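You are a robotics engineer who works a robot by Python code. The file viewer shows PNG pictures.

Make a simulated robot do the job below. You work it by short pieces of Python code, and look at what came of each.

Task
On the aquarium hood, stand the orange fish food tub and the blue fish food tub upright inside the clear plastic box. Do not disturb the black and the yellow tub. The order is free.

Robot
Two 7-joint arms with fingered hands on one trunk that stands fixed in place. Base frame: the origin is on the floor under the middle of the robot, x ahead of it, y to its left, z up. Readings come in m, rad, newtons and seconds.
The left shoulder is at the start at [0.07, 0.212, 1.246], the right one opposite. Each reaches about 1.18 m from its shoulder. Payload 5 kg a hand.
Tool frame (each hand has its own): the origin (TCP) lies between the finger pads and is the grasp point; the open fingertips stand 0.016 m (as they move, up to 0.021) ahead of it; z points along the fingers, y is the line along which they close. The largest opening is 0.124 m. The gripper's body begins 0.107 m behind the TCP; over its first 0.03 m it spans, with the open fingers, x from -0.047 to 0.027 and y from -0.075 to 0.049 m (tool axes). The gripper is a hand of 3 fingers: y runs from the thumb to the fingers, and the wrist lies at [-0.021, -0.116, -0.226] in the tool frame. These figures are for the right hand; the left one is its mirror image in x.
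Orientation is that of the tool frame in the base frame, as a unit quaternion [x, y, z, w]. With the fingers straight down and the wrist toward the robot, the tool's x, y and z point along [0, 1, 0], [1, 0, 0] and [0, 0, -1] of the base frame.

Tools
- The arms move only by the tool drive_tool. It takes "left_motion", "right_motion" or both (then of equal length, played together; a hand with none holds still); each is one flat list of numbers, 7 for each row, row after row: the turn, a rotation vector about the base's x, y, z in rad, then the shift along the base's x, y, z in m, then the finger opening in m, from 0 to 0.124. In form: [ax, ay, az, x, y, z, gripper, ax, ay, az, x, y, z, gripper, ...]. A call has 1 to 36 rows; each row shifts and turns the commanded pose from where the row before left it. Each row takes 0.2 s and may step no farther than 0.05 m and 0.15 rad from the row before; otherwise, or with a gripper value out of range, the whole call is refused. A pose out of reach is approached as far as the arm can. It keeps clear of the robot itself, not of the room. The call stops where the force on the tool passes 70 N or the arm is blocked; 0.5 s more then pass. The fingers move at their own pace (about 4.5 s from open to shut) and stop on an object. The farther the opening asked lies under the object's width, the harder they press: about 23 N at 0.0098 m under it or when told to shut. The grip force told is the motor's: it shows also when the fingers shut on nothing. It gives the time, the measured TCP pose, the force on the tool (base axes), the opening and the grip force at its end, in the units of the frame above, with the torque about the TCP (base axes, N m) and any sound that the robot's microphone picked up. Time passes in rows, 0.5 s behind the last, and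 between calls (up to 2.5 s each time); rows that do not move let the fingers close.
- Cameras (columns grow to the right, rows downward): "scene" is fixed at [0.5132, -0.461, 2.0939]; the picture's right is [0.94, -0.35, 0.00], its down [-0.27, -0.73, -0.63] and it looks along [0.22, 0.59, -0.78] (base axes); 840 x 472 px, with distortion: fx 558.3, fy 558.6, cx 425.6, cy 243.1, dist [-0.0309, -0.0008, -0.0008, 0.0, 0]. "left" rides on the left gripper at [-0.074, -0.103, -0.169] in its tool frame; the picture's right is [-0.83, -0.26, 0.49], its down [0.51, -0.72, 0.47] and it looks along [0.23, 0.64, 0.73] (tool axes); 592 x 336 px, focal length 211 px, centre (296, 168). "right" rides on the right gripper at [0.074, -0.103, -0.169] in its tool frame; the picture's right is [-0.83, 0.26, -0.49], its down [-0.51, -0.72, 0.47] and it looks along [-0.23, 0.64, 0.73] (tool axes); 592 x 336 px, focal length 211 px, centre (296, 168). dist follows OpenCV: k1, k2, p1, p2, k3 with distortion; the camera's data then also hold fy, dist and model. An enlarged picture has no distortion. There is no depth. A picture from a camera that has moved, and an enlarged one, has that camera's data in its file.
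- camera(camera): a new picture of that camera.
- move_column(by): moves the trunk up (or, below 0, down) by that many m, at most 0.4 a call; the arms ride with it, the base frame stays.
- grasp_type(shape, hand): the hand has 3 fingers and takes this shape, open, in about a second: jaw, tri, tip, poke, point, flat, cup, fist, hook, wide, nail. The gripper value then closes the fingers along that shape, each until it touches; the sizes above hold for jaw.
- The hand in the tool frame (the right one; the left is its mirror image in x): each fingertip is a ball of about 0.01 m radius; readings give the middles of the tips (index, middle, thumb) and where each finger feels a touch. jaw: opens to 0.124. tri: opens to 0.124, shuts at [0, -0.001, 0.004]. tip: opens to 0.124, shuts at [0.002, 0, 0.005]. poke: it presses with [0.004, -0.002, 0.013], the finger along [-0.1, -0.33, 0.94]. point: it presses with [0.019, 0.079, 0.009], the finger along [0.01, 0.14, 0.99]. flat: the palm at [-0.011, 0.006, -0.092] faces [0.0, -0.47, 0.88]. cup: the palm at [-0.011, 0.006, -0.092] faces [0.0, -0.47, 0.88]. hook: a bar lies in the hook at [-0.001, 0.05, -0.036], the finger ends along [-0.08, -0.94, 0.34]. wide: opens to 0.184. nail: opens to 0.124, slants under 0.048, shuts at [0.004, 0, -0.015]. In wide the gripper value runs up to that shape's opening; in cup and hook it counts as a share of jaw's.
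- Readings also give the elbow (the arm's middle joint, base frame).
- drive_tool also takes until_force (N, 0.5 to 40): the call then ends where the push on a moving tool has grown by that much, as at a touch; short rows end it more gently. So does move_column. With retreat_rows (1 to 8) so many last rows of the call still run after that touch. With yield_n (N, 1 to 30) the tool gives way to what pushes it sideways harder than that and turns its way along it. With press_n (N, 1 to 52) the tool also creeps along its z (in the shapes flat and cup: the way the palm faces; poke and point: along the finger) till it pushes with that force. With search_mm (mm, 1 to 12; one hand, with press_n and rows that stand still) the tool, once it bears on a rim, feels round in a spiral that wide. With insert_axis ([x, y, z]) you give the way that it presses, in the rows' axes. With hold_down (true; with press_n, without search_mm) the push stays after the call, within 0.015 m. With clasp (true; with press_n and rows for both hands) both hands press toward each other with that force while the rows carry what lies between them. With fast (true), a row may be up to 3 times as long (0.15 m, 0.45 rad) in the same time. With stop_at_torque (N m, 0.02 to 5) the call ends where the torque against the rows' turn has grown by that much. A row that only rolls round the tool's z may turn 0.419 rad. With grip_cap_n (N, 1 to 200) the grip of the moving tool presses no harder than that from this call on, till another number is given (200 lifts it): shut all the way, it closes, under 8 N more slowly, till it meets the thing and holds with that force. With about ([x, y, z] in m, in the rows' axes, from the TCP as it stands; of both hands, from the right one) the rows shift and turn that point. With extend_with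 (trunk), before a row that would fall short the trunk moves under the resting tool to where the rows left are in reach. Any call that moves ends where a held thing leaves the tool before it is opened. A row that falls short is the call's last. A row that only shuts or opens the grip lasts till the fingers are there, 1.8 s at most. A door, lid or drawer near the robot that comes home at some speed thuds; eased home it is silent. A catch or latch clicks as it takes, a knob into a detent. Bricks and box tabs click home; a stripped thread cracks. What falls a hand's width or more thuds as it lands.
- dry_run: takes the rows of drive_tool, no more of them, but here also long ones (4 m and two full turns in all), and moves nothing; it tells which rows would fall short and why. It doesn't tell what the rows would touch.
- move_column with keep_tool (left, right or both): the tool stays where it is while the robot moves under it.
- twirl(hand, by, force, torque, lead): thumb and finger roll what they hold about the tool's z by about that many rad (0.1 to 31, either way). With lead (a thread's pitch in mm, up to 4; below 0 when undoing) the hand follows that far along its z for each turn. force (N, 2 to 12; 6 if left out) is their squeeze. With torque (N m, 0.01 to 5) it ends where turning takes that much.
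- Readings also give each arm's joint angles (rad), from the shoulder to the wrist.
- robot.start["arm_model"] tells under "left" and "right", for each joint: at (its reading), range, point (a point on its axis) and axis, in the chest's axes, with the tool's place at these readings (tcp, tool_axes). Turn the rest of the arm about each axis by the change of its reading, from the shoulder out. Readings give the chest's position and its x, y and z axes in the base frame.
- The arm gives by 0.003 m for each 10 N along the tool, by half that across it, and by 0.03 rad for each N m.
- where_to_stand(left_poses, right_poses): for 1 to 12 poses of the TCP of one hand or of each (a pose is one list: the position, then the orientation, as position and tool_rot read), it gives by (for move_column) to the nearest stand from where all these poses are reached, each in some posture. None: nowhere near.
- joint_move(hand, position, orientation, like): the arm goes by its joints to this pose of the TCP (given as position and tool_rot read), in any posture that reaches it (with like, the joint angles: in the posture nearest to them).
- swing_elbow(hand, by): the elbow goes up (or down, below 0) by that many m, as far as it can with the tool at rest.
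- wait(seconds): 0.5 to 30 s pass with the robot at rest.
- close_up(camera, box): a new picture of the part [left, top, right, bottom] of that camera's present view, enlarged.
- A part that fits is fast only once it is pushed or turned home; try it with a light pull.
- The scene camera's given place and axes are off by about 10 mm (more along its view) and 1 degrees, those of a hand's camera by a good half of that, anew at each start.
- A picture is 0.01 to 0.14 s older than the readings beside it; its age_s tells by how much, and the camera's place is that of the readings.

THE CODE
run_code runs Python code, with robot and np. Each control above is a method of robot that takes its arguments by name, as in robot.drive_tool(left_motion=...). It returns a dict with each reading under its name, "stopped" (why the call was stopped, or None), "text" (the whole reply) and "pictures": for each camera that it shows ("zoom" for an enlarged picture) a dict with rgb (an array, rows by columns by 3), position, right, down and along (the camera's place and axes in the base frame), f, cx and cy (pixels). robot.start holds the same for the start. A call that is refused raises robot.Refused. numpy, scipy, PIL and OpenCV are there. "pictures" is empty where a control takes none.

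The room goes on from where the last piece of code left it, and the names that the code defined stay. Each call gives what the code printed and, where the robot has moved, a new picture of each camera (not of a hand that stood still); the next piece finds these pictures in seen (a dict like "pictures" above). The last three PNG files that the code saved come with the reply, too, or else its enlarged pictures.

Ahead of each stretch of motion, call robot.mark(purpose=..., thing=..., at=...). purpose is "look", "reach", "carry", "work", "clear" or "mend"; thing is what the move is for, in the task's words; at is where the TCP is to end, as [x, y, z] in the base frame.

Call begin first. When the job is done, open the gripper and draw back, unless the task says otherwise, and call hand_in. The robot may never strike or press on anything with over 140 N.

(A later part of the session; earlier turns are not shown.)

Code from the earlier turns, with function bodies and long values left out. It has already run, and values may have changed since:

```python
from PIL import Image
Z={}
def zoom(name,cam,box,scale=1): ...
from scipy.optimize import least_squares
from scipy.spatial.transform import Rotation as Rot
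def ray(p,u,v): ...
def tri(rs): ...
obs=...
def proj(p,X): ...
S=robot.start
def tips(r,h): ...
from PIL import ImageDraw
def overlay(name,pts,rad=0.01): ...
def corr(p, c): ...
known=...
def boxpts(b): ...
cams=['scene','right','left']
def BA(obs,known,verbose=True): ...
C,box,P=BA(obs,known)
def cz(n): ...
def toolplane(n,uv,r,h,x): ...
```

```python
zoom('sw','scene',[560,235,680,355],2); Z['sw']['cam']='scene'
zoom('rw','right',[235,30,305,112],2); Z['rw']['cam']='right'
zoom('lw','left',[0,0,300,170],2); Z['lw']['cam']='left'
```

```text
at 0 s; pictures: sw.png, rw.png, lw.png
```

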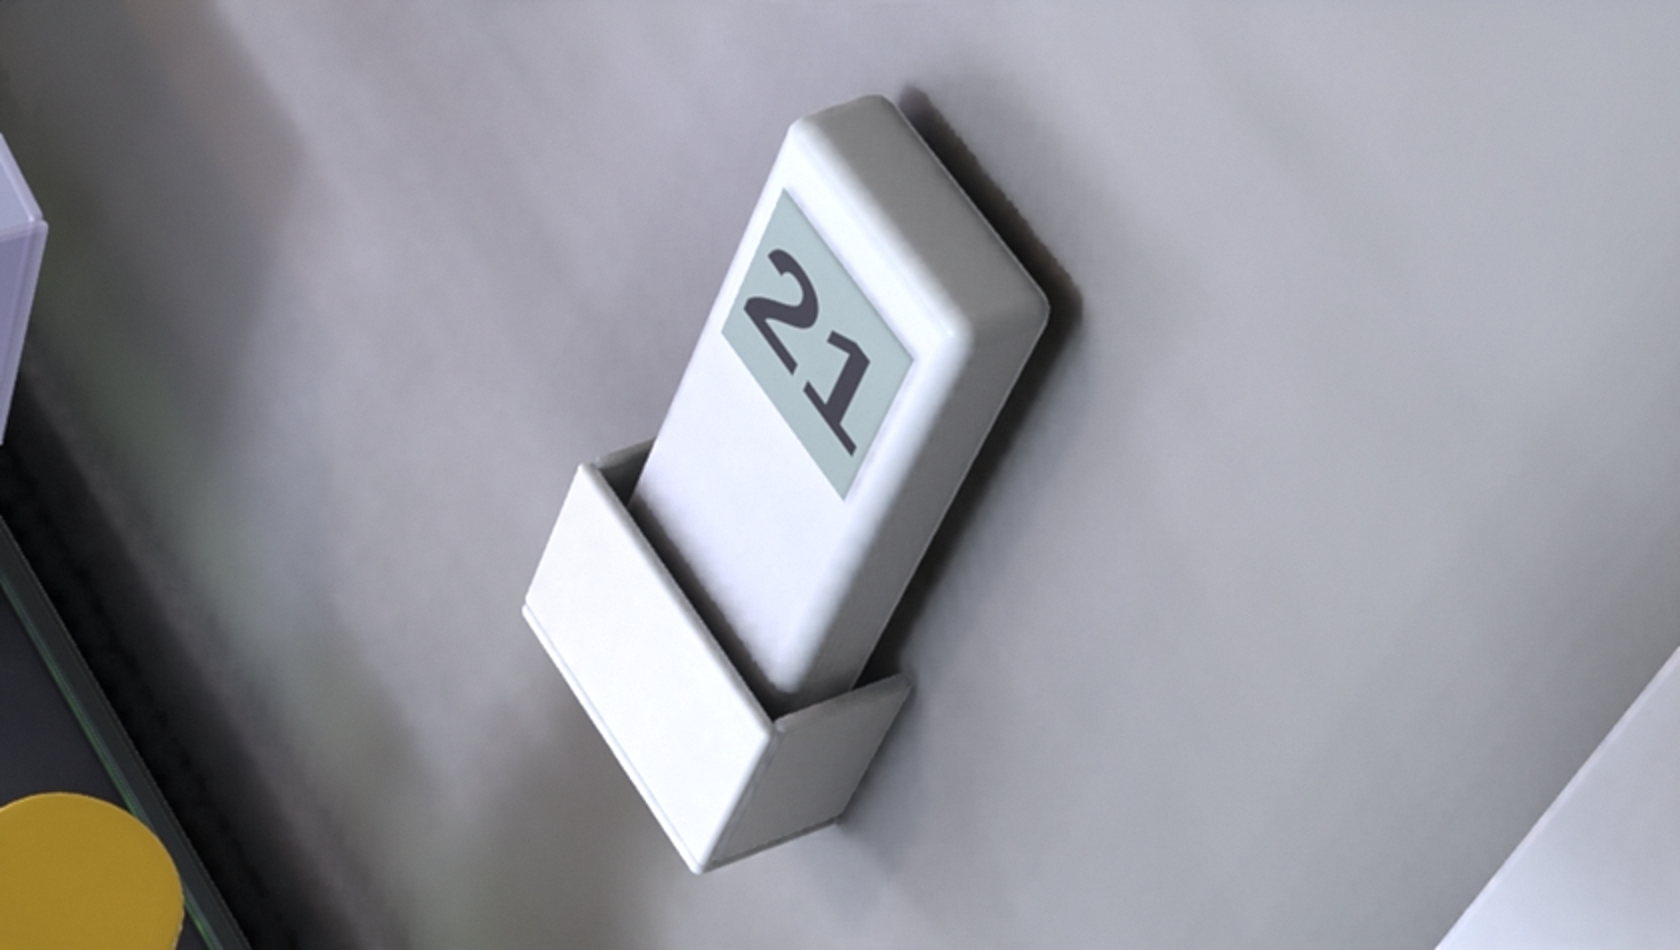

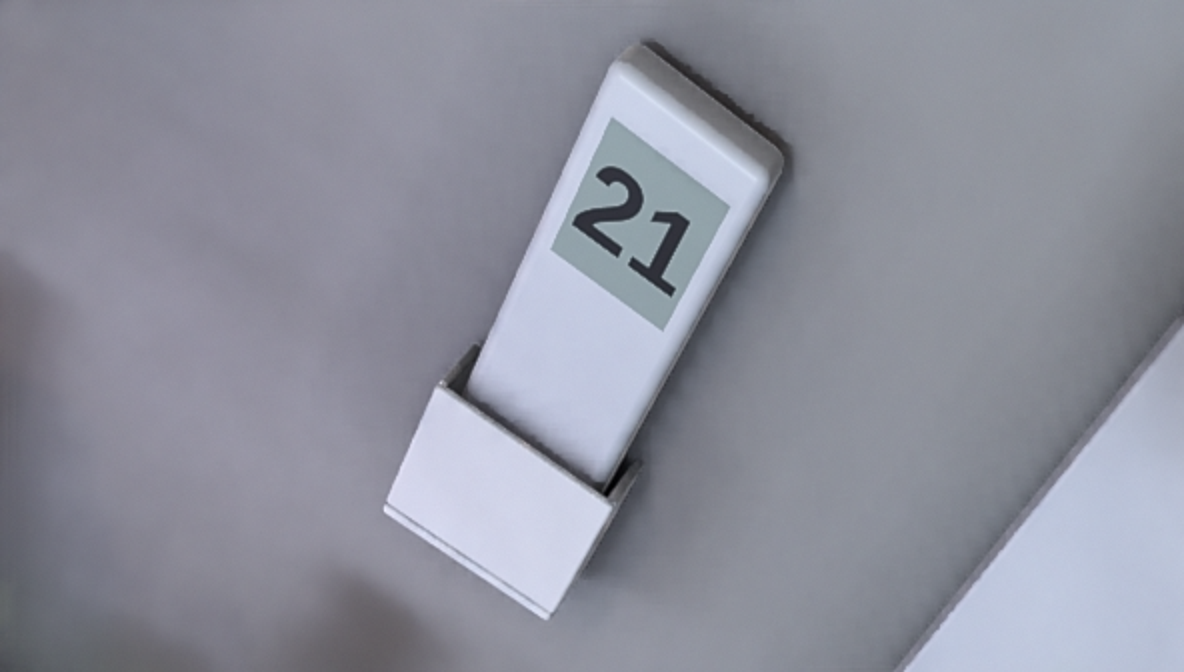

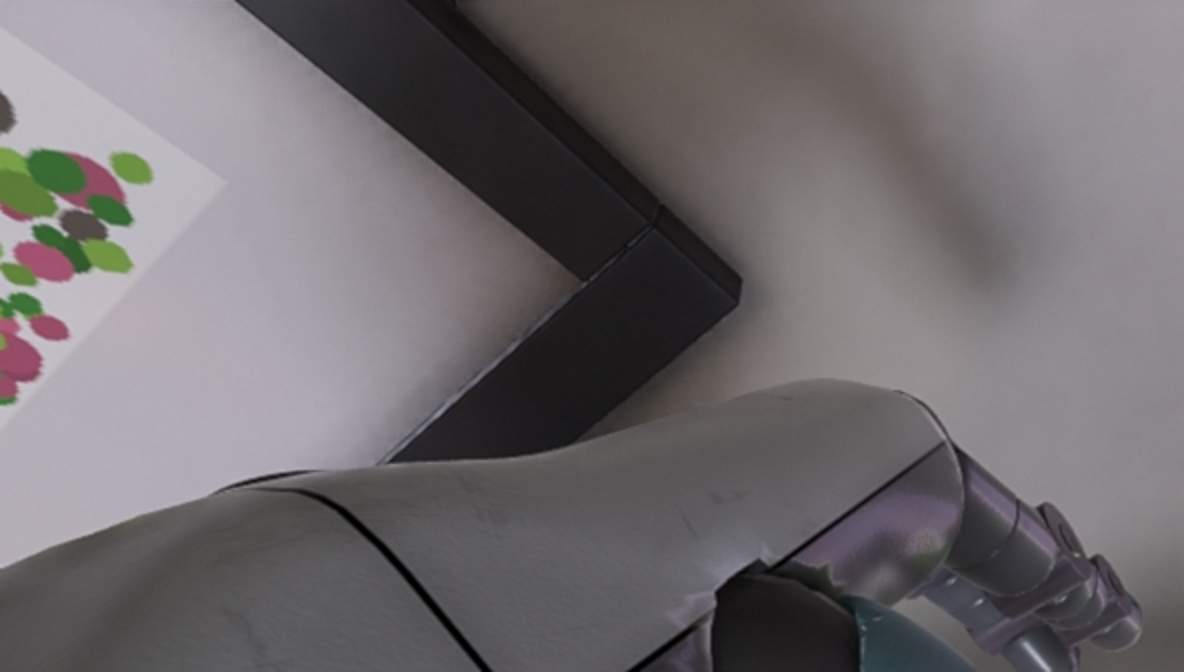

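```python
zoom('sp','scene',[400,0,540,80],1); Z['sp']['cam']='scene'
zoom('sq','scene',[20,280,500,472],2); Z['sq']['cam']='scene'
zoom('lw2','left',[400,0,480,45],1); Z['lw2']['cam']='left'
```

```text
at 0 s; pictures: sp.png, sq.png, lw2.png
```

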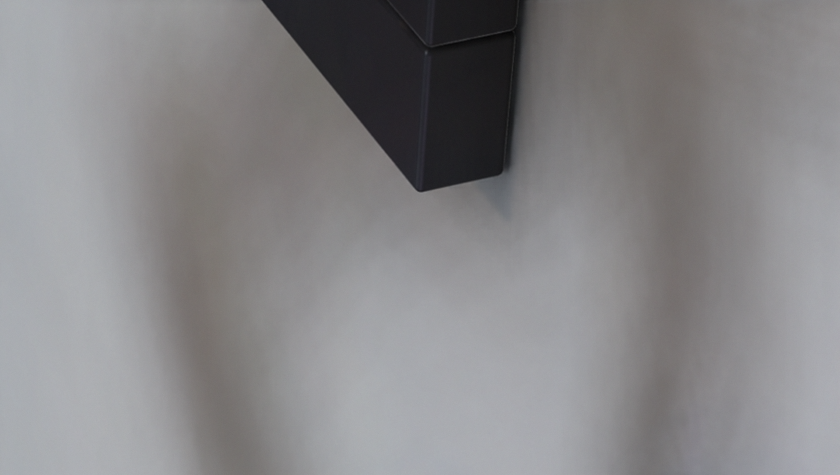

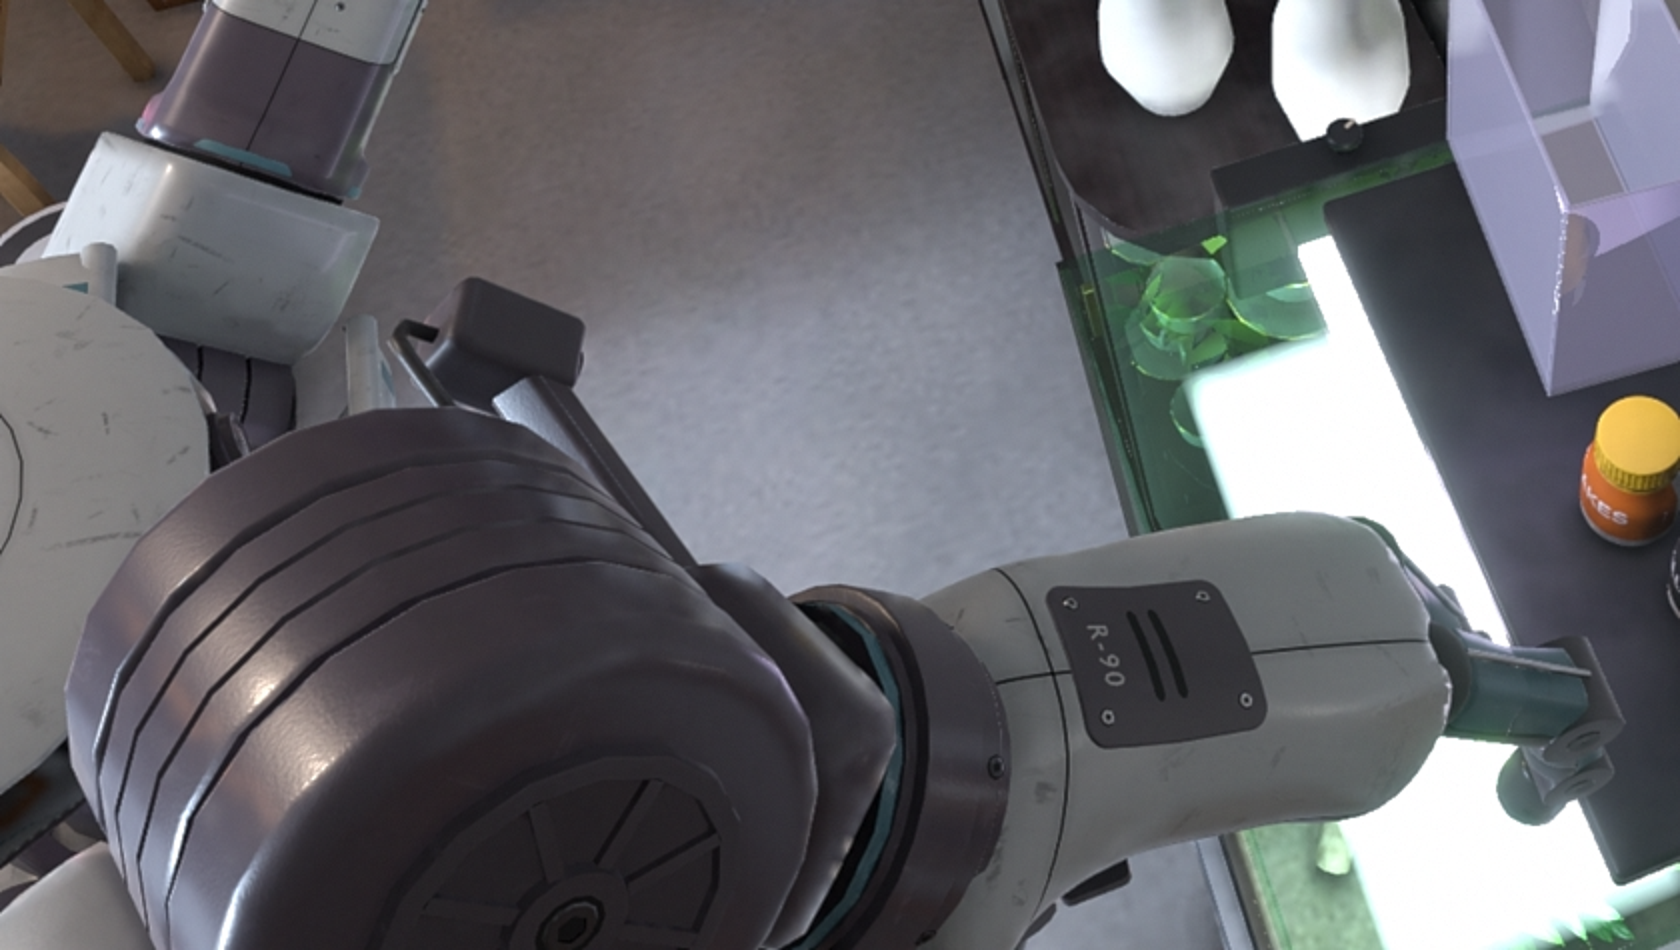

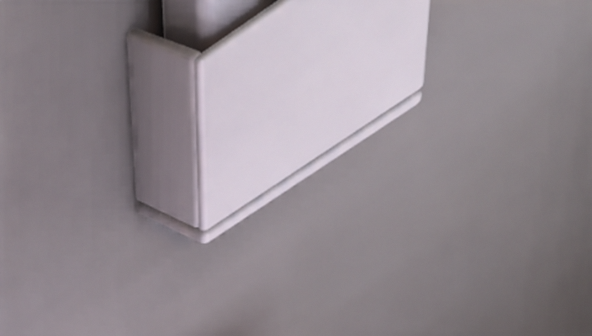

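```python
obs.update({
'hBL':{'sw':(522,611),'rw':(384,511),'lw2':(204,243)},
'hBR':{'sw':(699,875),'rw':(548,619),'lw2':(422,100)},
'hTL':{'sw':(581,464),'rw':(440,382),'lw2':(198,56)},
'dTL':{'sw':(783,187),'rw':(611,117)},
'dTR':{'sw':(915,358),'rw':(730,206)},
'dBR':{'sw':(844,501),'rw':(663,332)},
'hTRw':{'sw':(912,684),'rw':(640,464)},
'fr':{'sp':(420,191),'lw':(739,303)},
'frw':{'sp':(503,175),'lw':(742,281)},
'knob':{'sb':(390,438),'rb':(209,430)},
})
C,box,P=BA(obs,known)
def circ(c,r,n=60):
    a=np.linspace(0,2*np.pi,n);return np.array(c)+r*np.c_[np.cos(a),np.sin(a),0*a]
def draw(name,curves,out=None,col=(255,0,0)):
    p=cz(name); im=Image.fromarray(p['rgb']).resize((p['rgb'].shape[1]*p['scale'],p['rgb'].shape[0]*p['scale']),Image.BICUBIC);d=ImageDraw.Draw(im)
    for c in curves: d.line([tuple(x) for x in proj(p,c)],fill=col)
    im.save((out or name)+'.png')
cur=[]
for k in ['or','bl','ye']:
    cur+= [circ(P[k],0.0225),circ(P[k]-[0,0,0.015],0.0225),circ([*P[k][:2],box[5]+0.002],0.0265)]
for n in ['st','rt','lt']: draw(n,cur)
```

```text
23.843282806246734 2.210439009496838
{'scene': array([-0.0054,  0.0044, -0.0042, -0.0012,  0.0041,  0.0131]), 'right': array([ 0.0035, -0.0012,  0.0015,  0.0051,  0.0052,  0.0011]), 'left': array([ 0.0011,  0.0011,  0.0035, -0.0049,  0.0057, -0.0034])}
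box [ 0.7981  0.0695 -0.0797  0.0889  0.1773  1.2155  0.168 ] [0.0012 0.0008 0.0027 0.0005 0.0006 0.0024 0.001 ]
or [ 0.7598 -0.0863  1.2849] [0.0012 0.0007 0.0021]
ye [ 0.7797 -0.1461  1.3555] [0.0012 0.0007 0.0018]
bl [ 0.7603 -0.2056  1.2839] [0.0013 0.0008 0.0022]
hBL [ 0.8677 -0.145   1.4014] [0.0015 0.0008 0.0018]
hBR [ 0.8679 -0.2037  1.4014] [0.0016 0.0008 0.0018]
hTL [ 0.8677 -0.1451  1.4508] [0.0014 0.0007 0.0016]
dTL [ 0.8738 -0.1569  1.5418] [0.0016 0.0008 0.0015]
dTR [ 0.8742 -0.1925  1.5418] [0.0016 0.0008 0.0015]
dBR [ 0.8738 -0.1926  1.5023] [0.0016 0.0008 0.0016]
hTRw [ 0.897  -0.2034  1.4484] [0.0018 0.0009 0.0019]
fr [0.871  0.2808 1.611 ] [0.0016 0.0015 0.0013]
frw [0.8965 0.2817 1.61  ] [0.0017 0.0016 0.0014]
knob [0.7118 0.1937 1.2147] [0.002  0.0036 0.0051]
at 0 s; pictures: st.png, rt.png, lt.png
```

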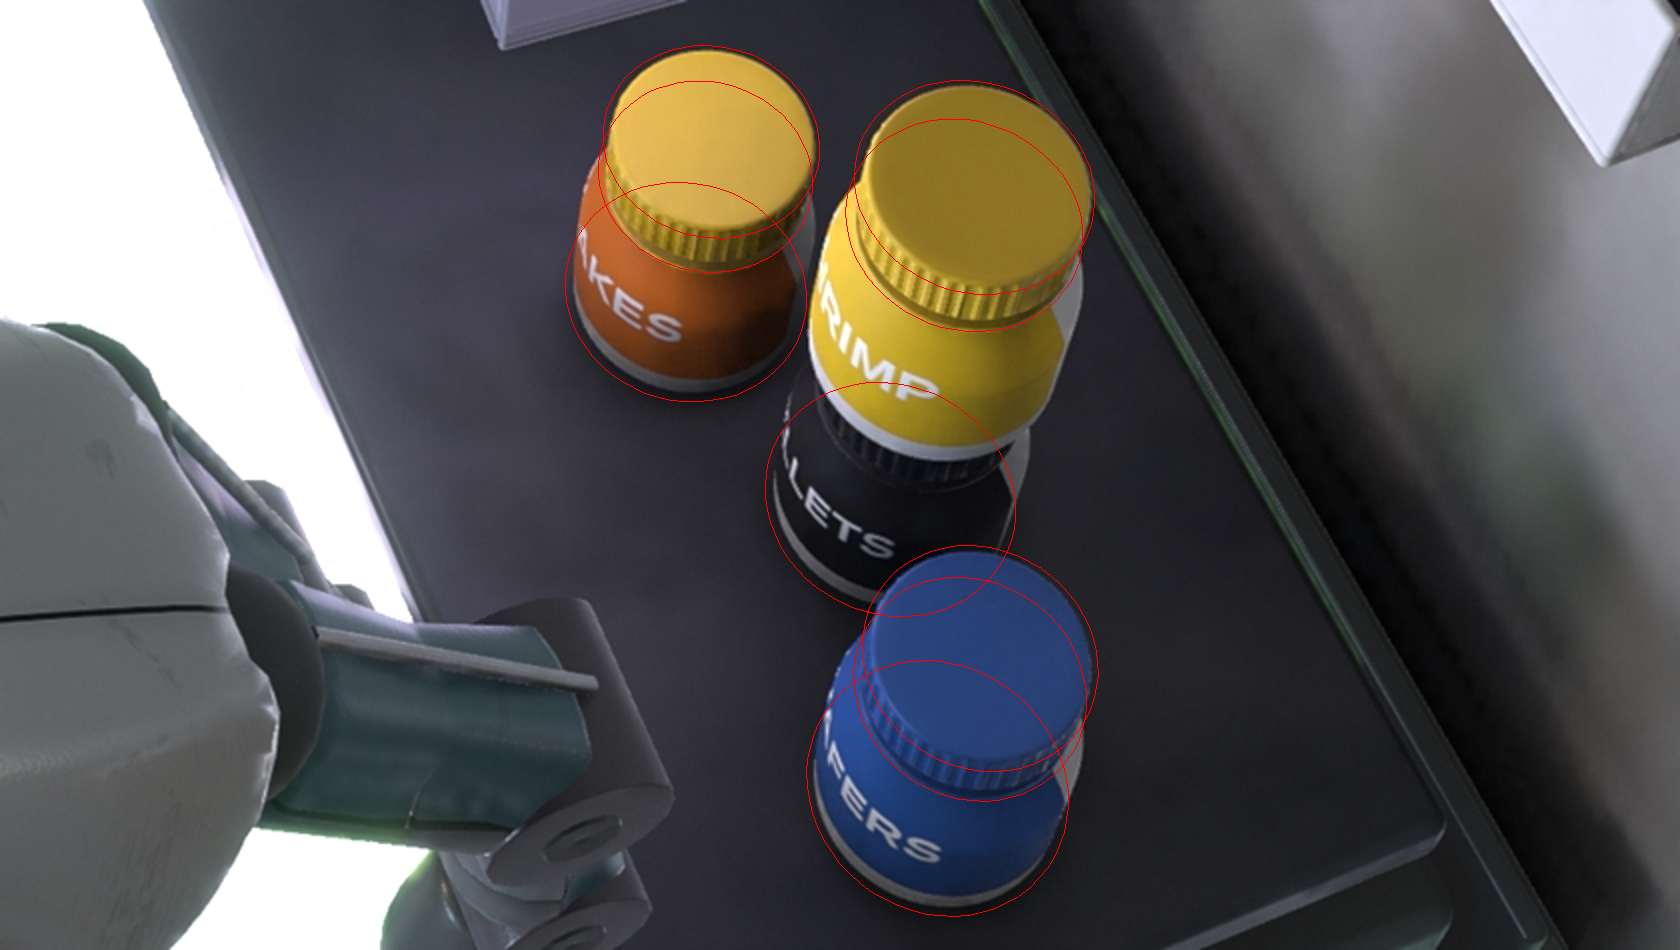

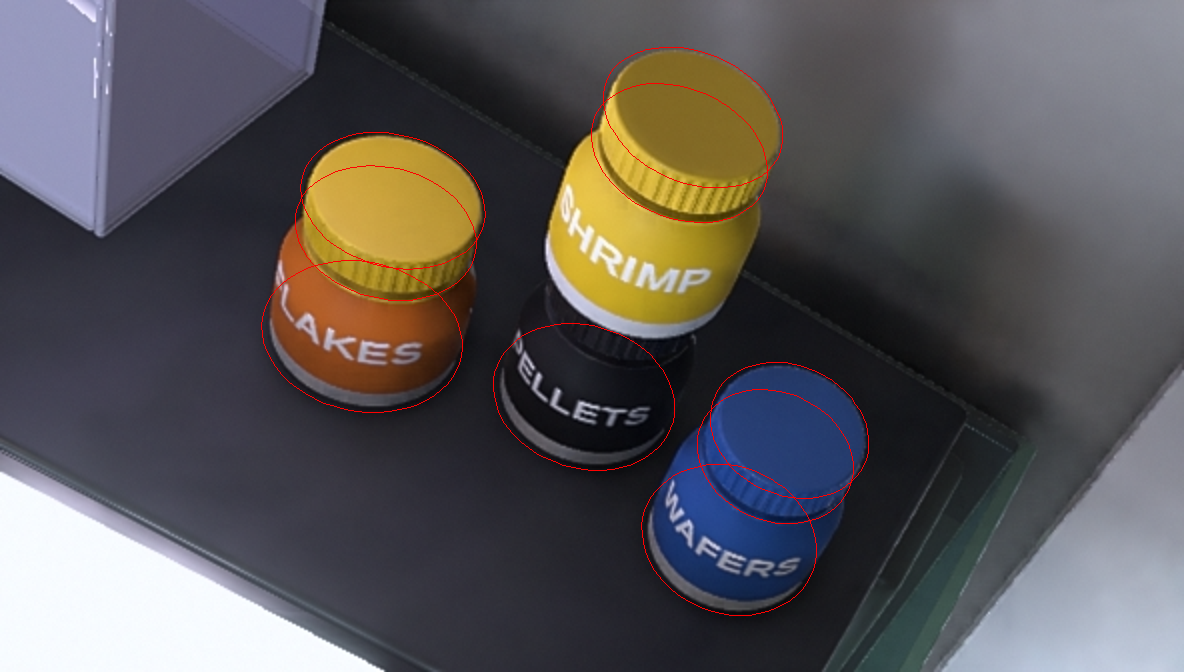

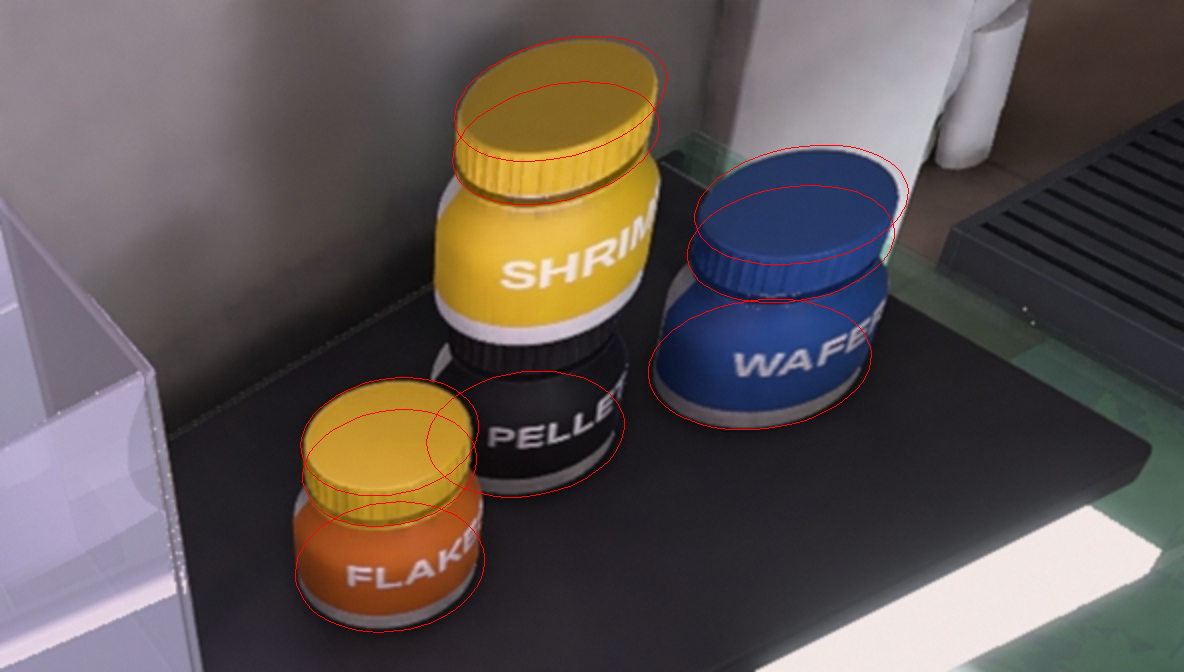

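```python
R0=Rot.from_matrix(np.array([[0,1,0],[1,0,0],[0,0,-1]]).T)
def ori(yaw,tilt=0,roll=0):
    # tilt>0: hand's top leans toward the fingers' side (+y tool); roll>0: top leans toward +x tool
    return Rot.from_euler('z',yaw,degrees=True)*R0*Rot.from_euler('y',-roll,degrees=True)*Rot.from_euler('x',tilt,degrees=True)
print(ori(0,10,0).apply([0,0,-1]),ori(0,0,10).apply([0,0,-1]))
def longrows(p0,q0,wps):
    rows=[];p=np.array(p0);R=q0
    for p1,R1,g in wps:
        rows+=list((R1*R.inv()).as_rotvec())+list(np.array(p1)-p)+[g];p=np.array(p1);R=R1
    return [float(x) for x in rows]
for t in (0,10,18):
    w=[([0.76,-0.2056,1.38],ori(-10,t),.06),([0.76,-0.2056,1.283],ori(-10,t),.06),([0.75,-0.2056,1.46],ori(0,t),.06),([0.77,-0.08,1.47],ori(45,t),.06),([0.795,0.05,1.47],ori(85,t),.06),([0.795,0.037,1.285],ori(85,t),.06)]
    print('R',t,robot.dry_run(right_motion=longrows(S['right_position'],Rot.from_quat(S['right_tool_rot']),w))['text'])
    w=[([0.76,-0.086,1.45],ori(0,t),.06),([0.76,-0.086,1.283],ori(0,t),.06),([0.75,-0.086,1.46],ori(0,t),.06),([0.77,0,1.47],ori(-45,t),.06),([0.80,0.09,1.47],ori(-95,t),.06),([0.80,0.10,1.285],ori(-95,t),.06)]
    print('L',t,robot.dry_run(left_motion=longrows(S['left_position'],Rot.from_quat(S['left_tool_rot']),w))['text'])
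for t in (0,-10):
    w=[([0.76,-0.086,1.45],ori(15,t),.06),([0.76,-0.086,1.283],ori(15,t),.06),([0.75,-0.086,1.46],ori(15,t),.06),([0.77,0,1.47],ori(45,t),.06),([0.80,0.09,1.47],ori(85,t),.06),([0.80,0.10,1.285],ori(85,t),.06)]
    print('R2',t,robot.dry_run(right_motion=longrows(S['right_position'],Rot.from_quat(S['right_tool_rot']),w))['text'])
```

```text
[0.1736 0.     0.9848] [0.     0.1736 0.9848]
R 0 right hand would fall short: row 4, 5, 6 (row 4: joint 2, 7 at its end (1 is at the shoulder); short by 0.01 m and 0.052 rad; another posture of the arm reaches the last pose; with extend_with the robot looks for a place from which the rows are in reach)
right fingertips at the last pose, as now bent (base frame): [[0.793, 0.109, 1.283], [0.818, 0.108, 1.282], [0.789, -0.034, 1.285]]
L 0 left hand would fall short: row 5, 6 (row 5: joint 7 at its end (1 is at the shoulder); short by 0.091 m and 0.838 rad; another posture of the arm reaches the last pose; with extend_with the robot looks for a place from which the rows are in reach)
left fingertips at the last pose, as now bent (base frame): [[0.785, 0.031, 1.281], [0.81, 0.029, 1.28], [0.807, 0.173, 1.283]]
R 10 right hand would fall short: row 4, 5, 6 (row 4: joint 2 at its end (1 is at the shoulder); short by 0.062 m and 0.384 rad; another posture of the arm reaches the last pose; with extend_with the robot looks for a place from which the rows are in reach)
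right fingertips at the last pose, as now bent (base frame): [[0.793, 0.107, 1.27], [0.817, 0.106, 1.269], [0.789, -0.034, 1.297]]
L 10 left hand would fall short: row 5, 6 (row 5: joint 7 at its end (1 is at the shoulder); short by 0.097 m and 0.89 rad; another posture of the arm reaches the last pose; with extend_with the robot looks for a place from which the rows are in reach)
left fingertips at the last pose, as now bent (base frame): [[0.785, 0.033, 1.268], [0.81, 0.031, 1.267], [0.807, 0.172, 1.295]]
R 18 right hand would fall short: row 4, 5, 6 (row 4: joint 2 at its end (1 is at the shoulder); short by 0.106 m and 0.646 rad; another posture of the arm reaches the last pose; with extend_with the robot looks for a place from which the rows are in reach)
right fingertips at the last pose, as now bent (base frame): [[0.792, 0.104, 1.261], [0.817, 0.103, 1.26], [0.789, -0.032, 1.307]]
L 18 left hand would fall short: row 4, 5, 6 (row 4: joint 7 at its end (1 is at the shoulder); short by 0.008 m and 0.07 rad; another posture of the arm reaches the last pose; with extend_with the robot looks for a place from which the rows are in reach)
left fingertips at the last pose, as now bent (base frame): [[0.786, 0.036, 1.259], [0.81, 0.034, 1.258], [0.806, 0.17, 1.305]]
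R2 0 right hand would fall short: row 4, 5, 6 (row 4: joint 2 at its end (1 is at the shoulder); short by 0.073 m and 0.419 rad; another posture of the arm reaches the last pose; with extend_with the robot looks for a place from which the rows are in reach)
right fingertips at the last pose, as now bent (base frame): [[0.798, 0.172, 1.283], [0.823, 0.171, 1.282], [0.794, 0.029, 1.285]]
R2 -10 right hand would fall short: row 4, 5, 6 (row 4: joint 2 at its end (1 is at the shoulder); short by 0.016 m and 0.087 rad; another posture of the arm reaches the last pose; with extend_with the robot looks for a place from which the rows are in reach)
right fingertips at the last pose, as now bent (base frame): [[0.798, 0.171, 1.295], [0.823, 0.17, 1.294], [0.794, 0.03, 1.272]]
at 0 s; pictures: scene
```

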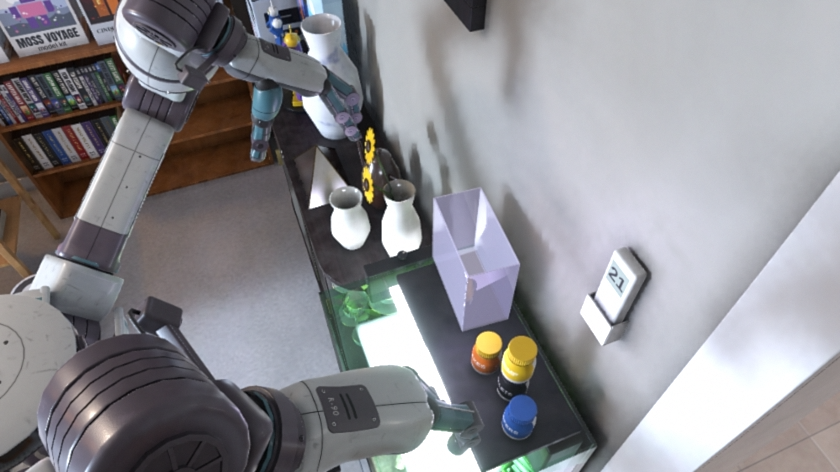

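```python
AM=S['arm_model']
def chest(r): return np.array(r['chest position']),np.array(r['chest axes']).T
CH=chest(S)
def rotm(a,t):
    K=np.array([[0,-a[2],a[1]],[a[2],0,-a[0]],[-a[1],a[0],0]]);return np.eye(3)+np.sin(t)*K+(1-np.cos(t))*K@K
MM={h:dict(at=np.array(AM[h]['at']),pt=np.array(AM[h]['point']),ax=np.array(AM[h]['axis'])/np.linalg.norm(AM[h]['axis'],axis=1)[:,None],lim=np.array(AM[h]['range']),tcp=np.array(AM[h]['tcp']),T=np.array(AM[h]['tool_axes']).T) for h in AM}
def fk(h,q,ch=None,full=False):
    ch=ch or CH;m=MM[h];R=ch[1].copy();t=ch[0].copy();pts=[];axs=[]
    for i in range(7):
        pts.append(R@m['pt'][i]+t);axs.append(R@m['ax'][i])
        Ri=rotm(m['ax'][i],q[i]-m['at'][i]);t=t+R@(m['pt'][i]-Ri@m['pt'][i]);R=R@Ri
    p=R@m['tcp']+t;T=R@m['T']
    return (p,T,np.array(pts),np.array(axs)) if full else (p,T)
def jac(h,q,ch=None):
    p,T,pts,axs=fk(h,q,ch,True);return p,T,np.vstack([np.cross(axs,p-pts).T,axs.T]),pts
def ik(h,p,R,q0,ch=None,it=80):
    q=np.array(q0,float);lim=MM[h]['lim'];Rm=R.as_matrix()
    for k in range(it):
        pp,T,J,_=jac(h,q,ch);e=np.r_[p-pp,0.3*Rot.from_matrix(Rm@T.T).as_rotvec()];J[3:]*=0.3
        if np.linalg.norm(e)<2e-4: return q,True
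        act=np.ones(7,bool)
        for _ in range(3):
            Ja=J*act;dq=Ja.T@np.linalg.solve(Ja@Ja.T+1e-4*np.eye(6),e)
            bad=((q>=lim[:,1]-1e-9)&(dq>0))|((q<=lim[:,0]+1e-9)&(dq<0))
            if not bad.any():break
            act&=~bad
        dq*=min(1,0.4/max(1e-9,np.abs(dq).max()));q=np.clip(q+dq,lim[:,0],lim[:,1])
    return q,False
print(fk('right',S['right_joint angles'],full=True))
rng=np.random.default_rng(0)
def sols(h,p,R,n=60,ch=None):
    lim=MM[h]['lim'];out=[]
    for i in range(n):
        q,ok=ik(h,np.array(p),R,rng.uniform(lim[:,0],lim[:,1]),ch,50)
        if ok: out.append(q)
    return out
def marg(h,q): lim=MM[h]['lim'];return np.minimum(q-lim[:,0],lim[:,1]-q).min()
def summary(h,p,R,n=80,ch=None):
    g={}
    for q in sols(h,p,R,n,ch): g.setdefault((q[2]>0,q[5]>0,q[6]>0),[]).append(q)
    for k in sorted(g):
        q=max(g[k],key=lambda q:marg(h,q));print('   ',np.round(q,2),'m %.2f'%marg(h,q),'elb',np.round(fk(h,q,ch,True)[2][3],2),len(g[k]))
for h,yw in (('right',85),('left',-95)):
    for p,y in (([0.76,-0.2056 if h=='right' else -0.086,1.283],0),([0.797,0.07,1.47],yw),([0.797,0.07,1.285],yw)):
        print(h,p,y);summary(h,p,ori(y))
```

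```text
(array([ 0.5226, -0.297 ,  1.593 ]), array([[ 0.0007,  1.    ,  0.0009],
       [ 1.    , -0.0008,  0.0002],
       [ 0.0003,  0.0009, -1.    ]]), array([[ 0.0703, -0.1281,  1.2469],
       [ 0.0702, -0.2118,  1.2469],
       [ 0.064 , -0.3112,  1.3503],
       [ 0.0763, -0.5265,  1.609 ],
       [ 0.1827, -0.4757,  1.6947],
       [ 0.4065, -0.3184,  1.8184],
       [ 0.4397, -0.3184,  1.7745]]), array([[-0.0002, -1.    ,  0.    ],
       [-0.9982,  0.0002, -0.0598],
       [-0.0433, -0.6922,  0.7204],
       [-0.6657,  0.5577,  0.4958],
       [ 0.7457,  0.5237,  0.412 ],
       [-0.421 ,  0.8495, -0.3181],
       [ 0.6026, -0.0003, -0.798 ]]))
right [0.76, -0.2056, 1.283] 0
    [ 2.34  0.87 -1.4   1.79  1.33 -1.53  0.91] m 0.48 elb [ 0.39 -0.55  1.35] 14
    [ 2.67  0.86 -1.85  1.79 -1.64  1.3  -2.19] m 0.30 elb [ 0.35 -0.55  1.44] 7
    [-0.4   2.3   1.2   1.79  1.53 -1.24  0.95] m 0.27 elb [ 0.34 -0.55  1.46] 10
    [-0.32  2.33  1.09  1.79 -1.56  1.18 -2.19] m 0.24 elb [ 0.33 -0.54  1.48] 5
right [0.797, 0.07, 1.47] 85
    [ 2.55  0.18 -1.49  0.77  2.27 -1.57 -0.7 ] m 0.42 elb [ 0.48 -0.26  1.48] 11
    [ 2.43  0.15 -1.16  0.77 -1.17  1.68  2.51] m 0.33 elb [ 0.51 -0.25  1.45] 10
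right [0.797, 0.07, 1.285] 85
    [ 2.26  0.35 -1.36  1.2   2.02 -1.37 -0.57] m 0.63 elb [ 0.52 -0.34  1.36] 9
    [ 2.4   0.37 -1.61  1.2  -0.9   1.25  2.49] m 0.51 elb [ 0.5  -0.35  1.41] 9
left [0.76, -0.086, 1.283] 0
    [ 2.48  0.36 -1.6   1.61  1.38 -1.48  1.27] m 0.48 elb [0.49 0.34 1.45] 10
    [ 2.57  0.35 -1.72  1.61 -1.68  1.39 -1.86] m 0.39 elb [0.47 0.34 1.48] 8
left [0.797, 0.07, 1.47] -95
    [ 2.59  0.33 -1.64  0.76  2.47 -1.72 -0.99] m 0.29 elb [0.47 0.33 1.49] 7
    [ 2.53  0.33 -1.45  0.76 -0.84  1.77  2.2 ] m 0.24 elb [0.48 0.33 1.47] 11
    [ 2.82 -0.3   2.33  0.76 -1.72 -1.99 -1.7 ] m 0.01 elb [0.42 0.09 1.56] 4
    [ 2.84 -0.28  2.42  0.76  1.34  1.96  1.45] m 0.05 elb [0.41 0.1  1.56] 5
left [0.797, 0.07, 1.285] -95
    [ 2.32  0.53 -1.47  1.19  2.23 -1.49 -0.9 ] m 0.52 elb [0.48 0.42 1.37] 14
    [ 2.44  0.53 -1.7   1.19 -0.74  1.41  2.16] m 0.53 elb [0.47 0.42 1.41] 11
    [ 2.83 -0.38  2.56  1.19 -1.9  -1.7  -2.01] m 0.01 elb [0.41 0.05 1.55] 2
    [ 2.83 -0.38  2.55  1.19  1.25  1.71  1.13] m 0.02 elb [0.41 0.05 1.55] 10
at 0 s; pictures: none, as the robot has not moved
```

```python
for h,yw in (('left',80),('right',-90)):
    for p,y,t in (([0.797,0.10,1.47],yw,-10),([0.797,0.10,1.285],yw,-10),([0.797,0.06,1.47],yw,0),([0.797,0.035,1.285],yw,0),([0.797,0.035,1.285],yw,10)):
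        print(h,p,y,t);summary(h,p,ori(y,t),50)
for t in (-15,-10,0,10):
    w=[([0.76,-0.086,1.40],ori(18,t),.06),([0.76,-0.086,1.283],ori(18,t),.06),([0.75,-0.086,1.46],ori(18,t),.06),([0.77,0,1.47],ori(50,t),.06),([0.80,0.08,1.47],ori(80,t),.06),([0.80,0.08,1.38],ori(80,t),.06),([0.80,0.08,1.285],ori(80,t),.06)]
    print('L',t,robot.dry_run(left_motion=longrows(S['left_position'],Rot.from_quat(S['left_tool_rot']),w))['text'])
```

```text
left [0.797, 0.1, 1.47] 80 -10
    [ 2.93  0.04 -2.31  1.   -1.29  1.97 -1.3 ] m 0.04 elb [0.39 0.2  1.6 ] 3
left [0.797, 0.1, 1.285] 80 -10
    [ 2.74  0.18 -2.17  1.34  1.72 -1.91  2.2 ] m 0.09 elb [0.44 0.27 1.54] 4
    [ 2.93 -0.01 -2.56  1.34 -1.09  1.63 -1.03] m 0.01 elb [0.39 0.19 1.6 ] 4
left [0.797, 0.06, 1.47] 80 0
    [ 2.91  0.01 -2.29  0.9   2.   -1.96  1.85] m 0.04 elb [0.4  0.19 1.6 ] 5
    [ 2.87  0.04 -2.19  0.9  -1.23  2.01 -1.27] m 0.00 elb [0.41 0.2  1.59] 3
left [0.797, 0.035, 1.285] 80 0
    [ 2.6   0.19 -1.9   1.25  1.67 -2.01  2.25] m 0.00 elb [0.48 0.27 1.49] 1
    [ 2.85  0.03 -2.37  1.25 -1.07  1.7  -0.99] m 0.12 elb [0.42 0.2  1.58] 2
left [0.797, 0.035, 1.285] 80 10
    [ 2.71  0.21 -2.08  1.26  1.93 -1.8   2.21] m 0.21 elb [0.45 0.28 1.53] 5
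    [ 2.71  0.21 -2.08  1.26 -1.21  1.8  -0.93] m 0.21 elb [0.45 0.28 1.53] 5
right [0.797, 0.1, 1.47] -90 -10
right [0.797, 0.1, 1.285] -90 -10
    [ 2.71 -0.35 -2.47  0.78  2.17 -1.99  2.18] m 0.02 elb [ 0.43 -0.03  1.5 ] 2
    [ 2.69 -0.33 -2.42  0.78 -1.03  2.01 -0.95] m 0.00 elb [ 0.44 -0.03  1.5 ] 3
right [0.797, 0.06, 1.47] -90 0
right [0.797, 0.035, 1.285] -90 0
    [ 2.64 -0.02 -2.06  1.03  1.9  -2.01  2.35] m 0.00 elb [ 0.47 -0.17  1.51] 2
    [ 2.65 -0.02 -2.08  1.03 -1.23  2.   -0.79] m 0.01 elb [ 0.47 -0.17  1.51] 3
right [0.797, 0.035, 1.285] -90 10
    [ 2.84 -0.08 -2.43  1.09  2.35 -1.7   2.25] m 0.13 elb [ 0.42 -0.15  1.57] 4
    [ 2.66  0.06 -2.05  1.09 -1.14  1.9  -0.76] m 0.11 elb [ 0.47 -0.21  1.52] 4
L -15 every row is in reach
left fingertips at the last pose, as now bent (base frame): [[0.821, 0.148, 1.299], [0.797, 0.153, 1.298], [0.788, 0.013, 1.264]]
L -10 every row is in reach
left fingertips at the last pose, as now bent (base frame): [[0.822, 0.149, 1.293], [0.797, 0.154, 1.292], [0.788, 0.012, 1.27]]
L 0 every row is in reach
left fingertips at the last pose, as now bent (base frame): [[0.822, 0.149, 1.281], [0.797, 0.154, 1.28], [0.788, 0.01, 1.283]]
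L 10 every row is in reach
left fingertips at the last pose, as now bent (base frame): [[0.821, 0.148, 1.268], [0.797, 0.152, 1.267], [0.788, 0.011, 1.295]]
at 0 s; pictures: scene
```

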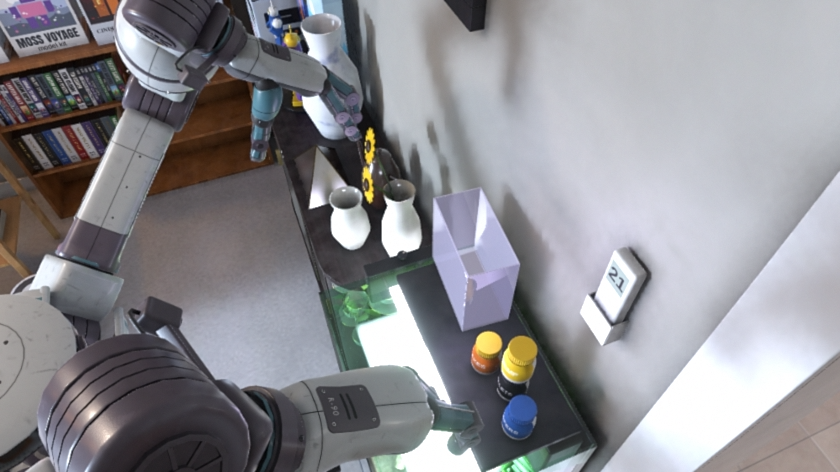

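```python
robot.mark(purpose='reach',thing='orange fish food tub',at=[0.760,-0.086,1.283])
r=robot.grasp_type(shape='tip',hand='left');print(r['text'])
r1=r
zoom('sh2','scene',[215,30,385,175],2); Z['sh2']['cam']='scene'
```

```text
time: 0.9
left_position: [0.5696, 0.1899, 1.5509]
left_tool_rot: [0.707, 0.708, 0.0, 0.0]
left_contact_force: [-0.4, 0.5, 0.3]
left_ft_torque: [0.0, 0.02, 0.03]
left_grip_width: 0.1193
left_finger_force: 0.0
left_shape: tip
left_fingertips: [[0.0001, 0.0669, 0.0038], [0.013, -0.0042, -0.0518], [0.0004, -0.0725, 0.0011]]
left_joint angles: [2.644, 0.763, -1.105, 1.724, -1.529, 2.011, -2.178]
left_elbow: [0.3652, 0.5175, 1.4705]
right_position: [0.5222, -0.2965, 1.5907]
right_tool_rot: [0.707, 0.707, 0.0, 0.0]
right_contact_force: [0.2, 1.0, 0.2]
right_ft_torque: [-0.02, 0.02, 0.01]
right_grip_width: 0.1236
right_finger_force: 0.1
right_shape: jaw
right_fingertips: [[0.0095, 0.0704, 0.0045], [-0.0155, 0.0724, 0.0052], [0.0, -0.0717, 0.0022]]
right_joint angles: [0.524, 2.377, 0.688, 1.669, -0.932, 1.45, -2.585]
right_elbow: [0.0765, -0.525, 1.61]
trunk travel left (down, up): [-0.44, 0.123]
chest position: [0.0524, -0.0001, 1.2559]
chest axes: [[0.8942, 0.0, -0.4476], [0.0, 1.0, 0.0], [0.4476, 0.0, 0.8942]]
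at 1 s; pictures: scene, left, sh2.png
```

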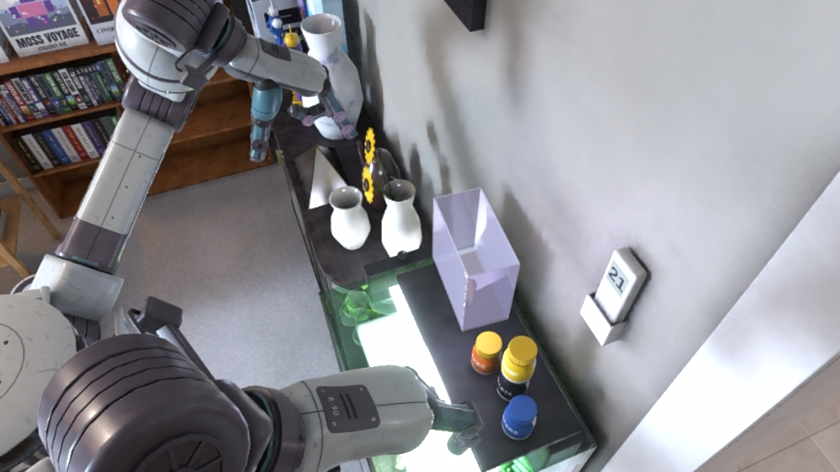

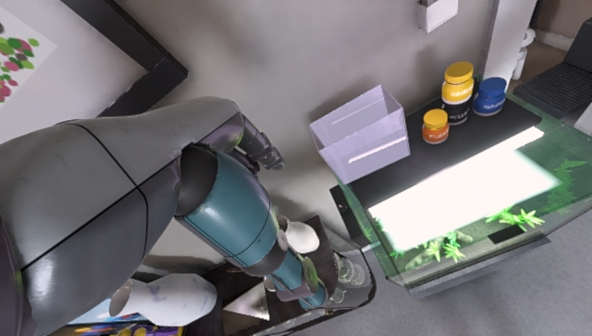

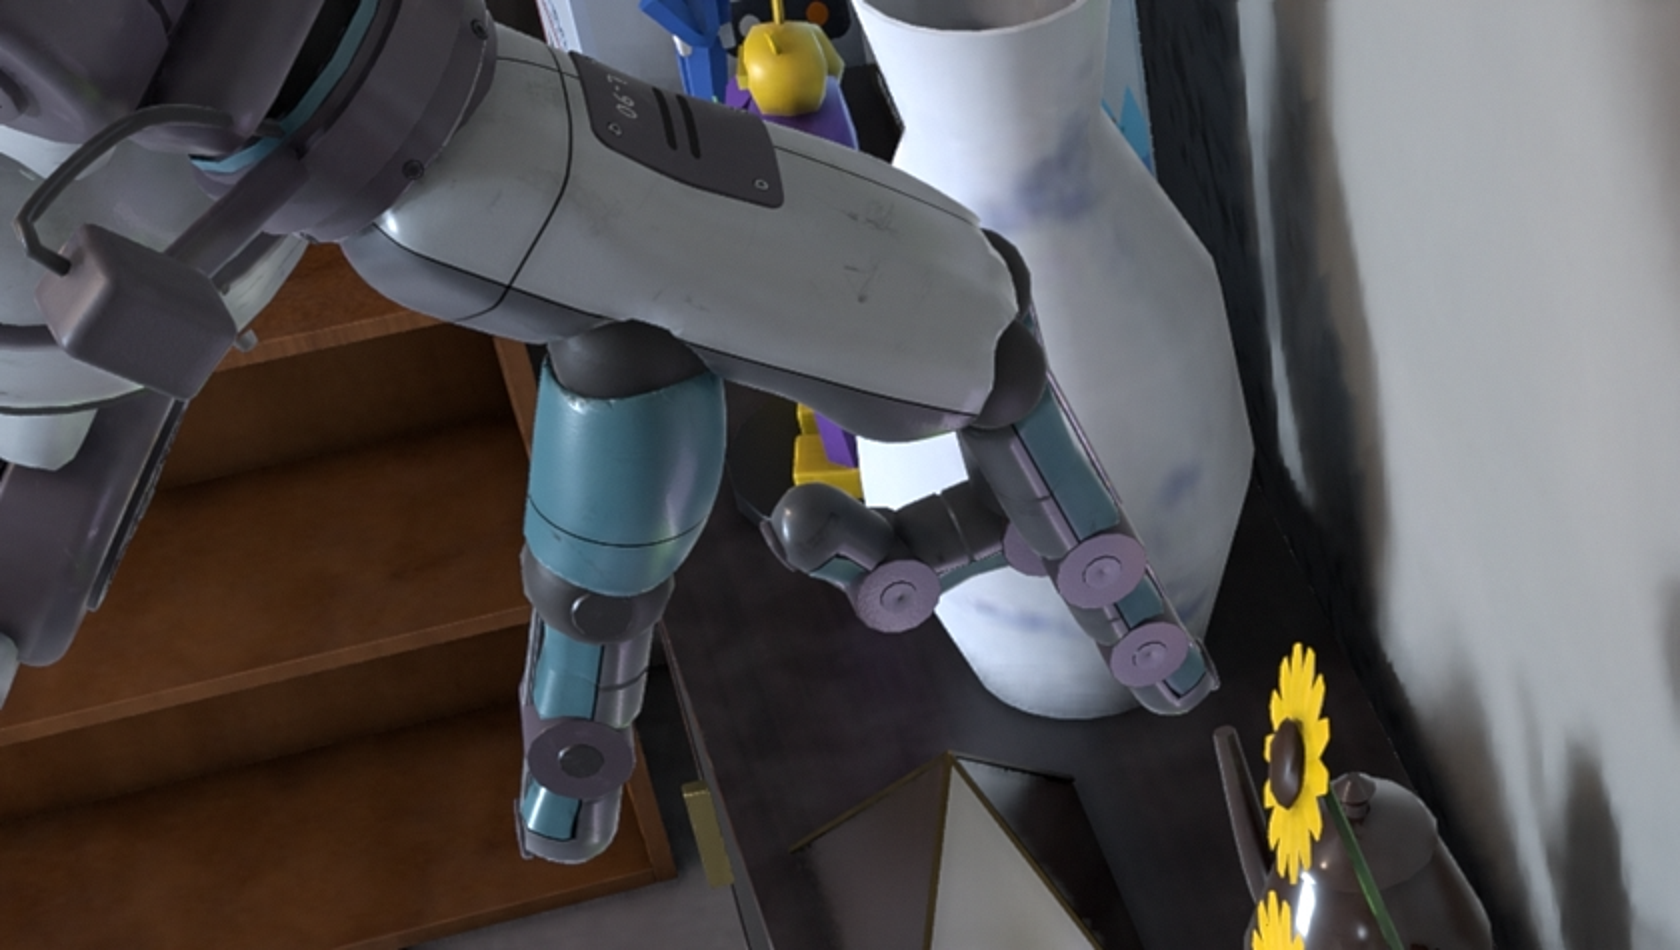

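```python
from scipy.interpolate import BSpline
last=r1
def pose(r=None,h='left'):
    r=r or last;return np.array(r[h+'_position']),Rot.from_quat(r[h+'_tool_rot'])
def ytr(R):
    s=least_squares(lambda a:(ori(*a)*R.inv()).as_rotvec(),[np.degrees(np.arctan2(*R.apply([0,1,0])[1::-1])),0,0]);return s.x
def path(ctrl,n,start=None,ease=True):
    """ctrl: [x,y,z,yaw,tilt,roll] control points of a clamped B-spline from the present pose"""
    p,R=start or pose();c=np.array([np.r_[p,ytr(R)]]+[np.array(k,float) for k in ctrl])
    k=min(2,len(c)-1);kn=np.r_[[0]*k,np.linspace(0,1,len(c)-k+1),[1]*k]
    X=BSpline(kn,c,k)(np.linspace(0,1,800))
    s=np.r_[0,np.cumsum(np.linalg.norm(np.diff(X,axis=0)*[1,1,1,.004,.004,.004],axis=1))];s/=s[-1]
    t=(np.arange(n)+.5)/n;v=np.minimum(1,np.minimum(t,1-t)/0.22) if ease else np.ones(n)
    u=np.cumsum(v)/v.sum()
    return np.array([np.interp(u,s,X[:,j]) for j in range(6)]).T
def rows(W,g,start=None):
    p,R=start or pose();g=np.broadcast_to(g,len(W))
    return longrows(p,R,[(w[:3],ori(*w[3:]),gi) for w,gi in zip(W,g)])
def brief(r):
    print('t',r['time'],'stopped',r['stopped']);p,R=pose(r);print(' pos',p,'ytr',ytr(R))
    print('\n'.join(' '+l for l in r['text'].split('\n') if not l.startswith(('right_','time','left_position','chest axes'))))
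def go(W,g,**kw):
    global last
    rr=rows(W,g);d=robot.dry_run(left_motion=rr)['text']
    if not d.startswith('every row'): print('NOT RUN',d);return None
    last=robot.drive_tool(left_motion=rr,**kw);brief(last);return last
W=path([[0.72,-0.07,1.47,14,0,0],[0.7598,-0.0863,1.375,16,0,0]],16)
robot.mark(purpose='reach',thing='orange fish food tub',at=[0.760,-0.086,1.283])
r2=go(W,0.056)
zoom('sh3','scene',[410,215,570,385],2); Z['sh3']['cam']='scene'
zoom('rh3','right',[130,20,280,170],2); Z['rh3']['cam']='right'
```

```text
t 4.5 stopped None
 pos [ 0.761  -0.085   1.3749] ytr [15.6873  0.1605 -0.0221]
 left_tool_rot: [0.604, 0.797, -0.001, -0.001]
 left_contact_force: [0.2, -0.4, 0.2]
 left_ft_torque: [-0.01, -0.03, 0.02]
 left_grip_width: 0.0556
 left_finger_force: 0.1
 left_shape: tip
 left_fingertips: [[0.0004, 0.0375, 0.0049], [0.0128, -0.0043, -0.0565], [0.0002, -0.0386, 0.0041]]
 left_joint angles: [2.494, 0.25, -1.438, 1.433, -1.806, 1.789, -1.761]
 left_elbow: [0.4913, 0.2961, 1.4629]
 left joints allow a turn about the tool's z of: [1.222, -1.396]
 trunk travel left (down, up): [-0.44, 0.123]
 chest position: [0.0524, -0.0003, 1.2563]
at 4 s; pictures: scene, left, sh3.png, rh3.png
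```

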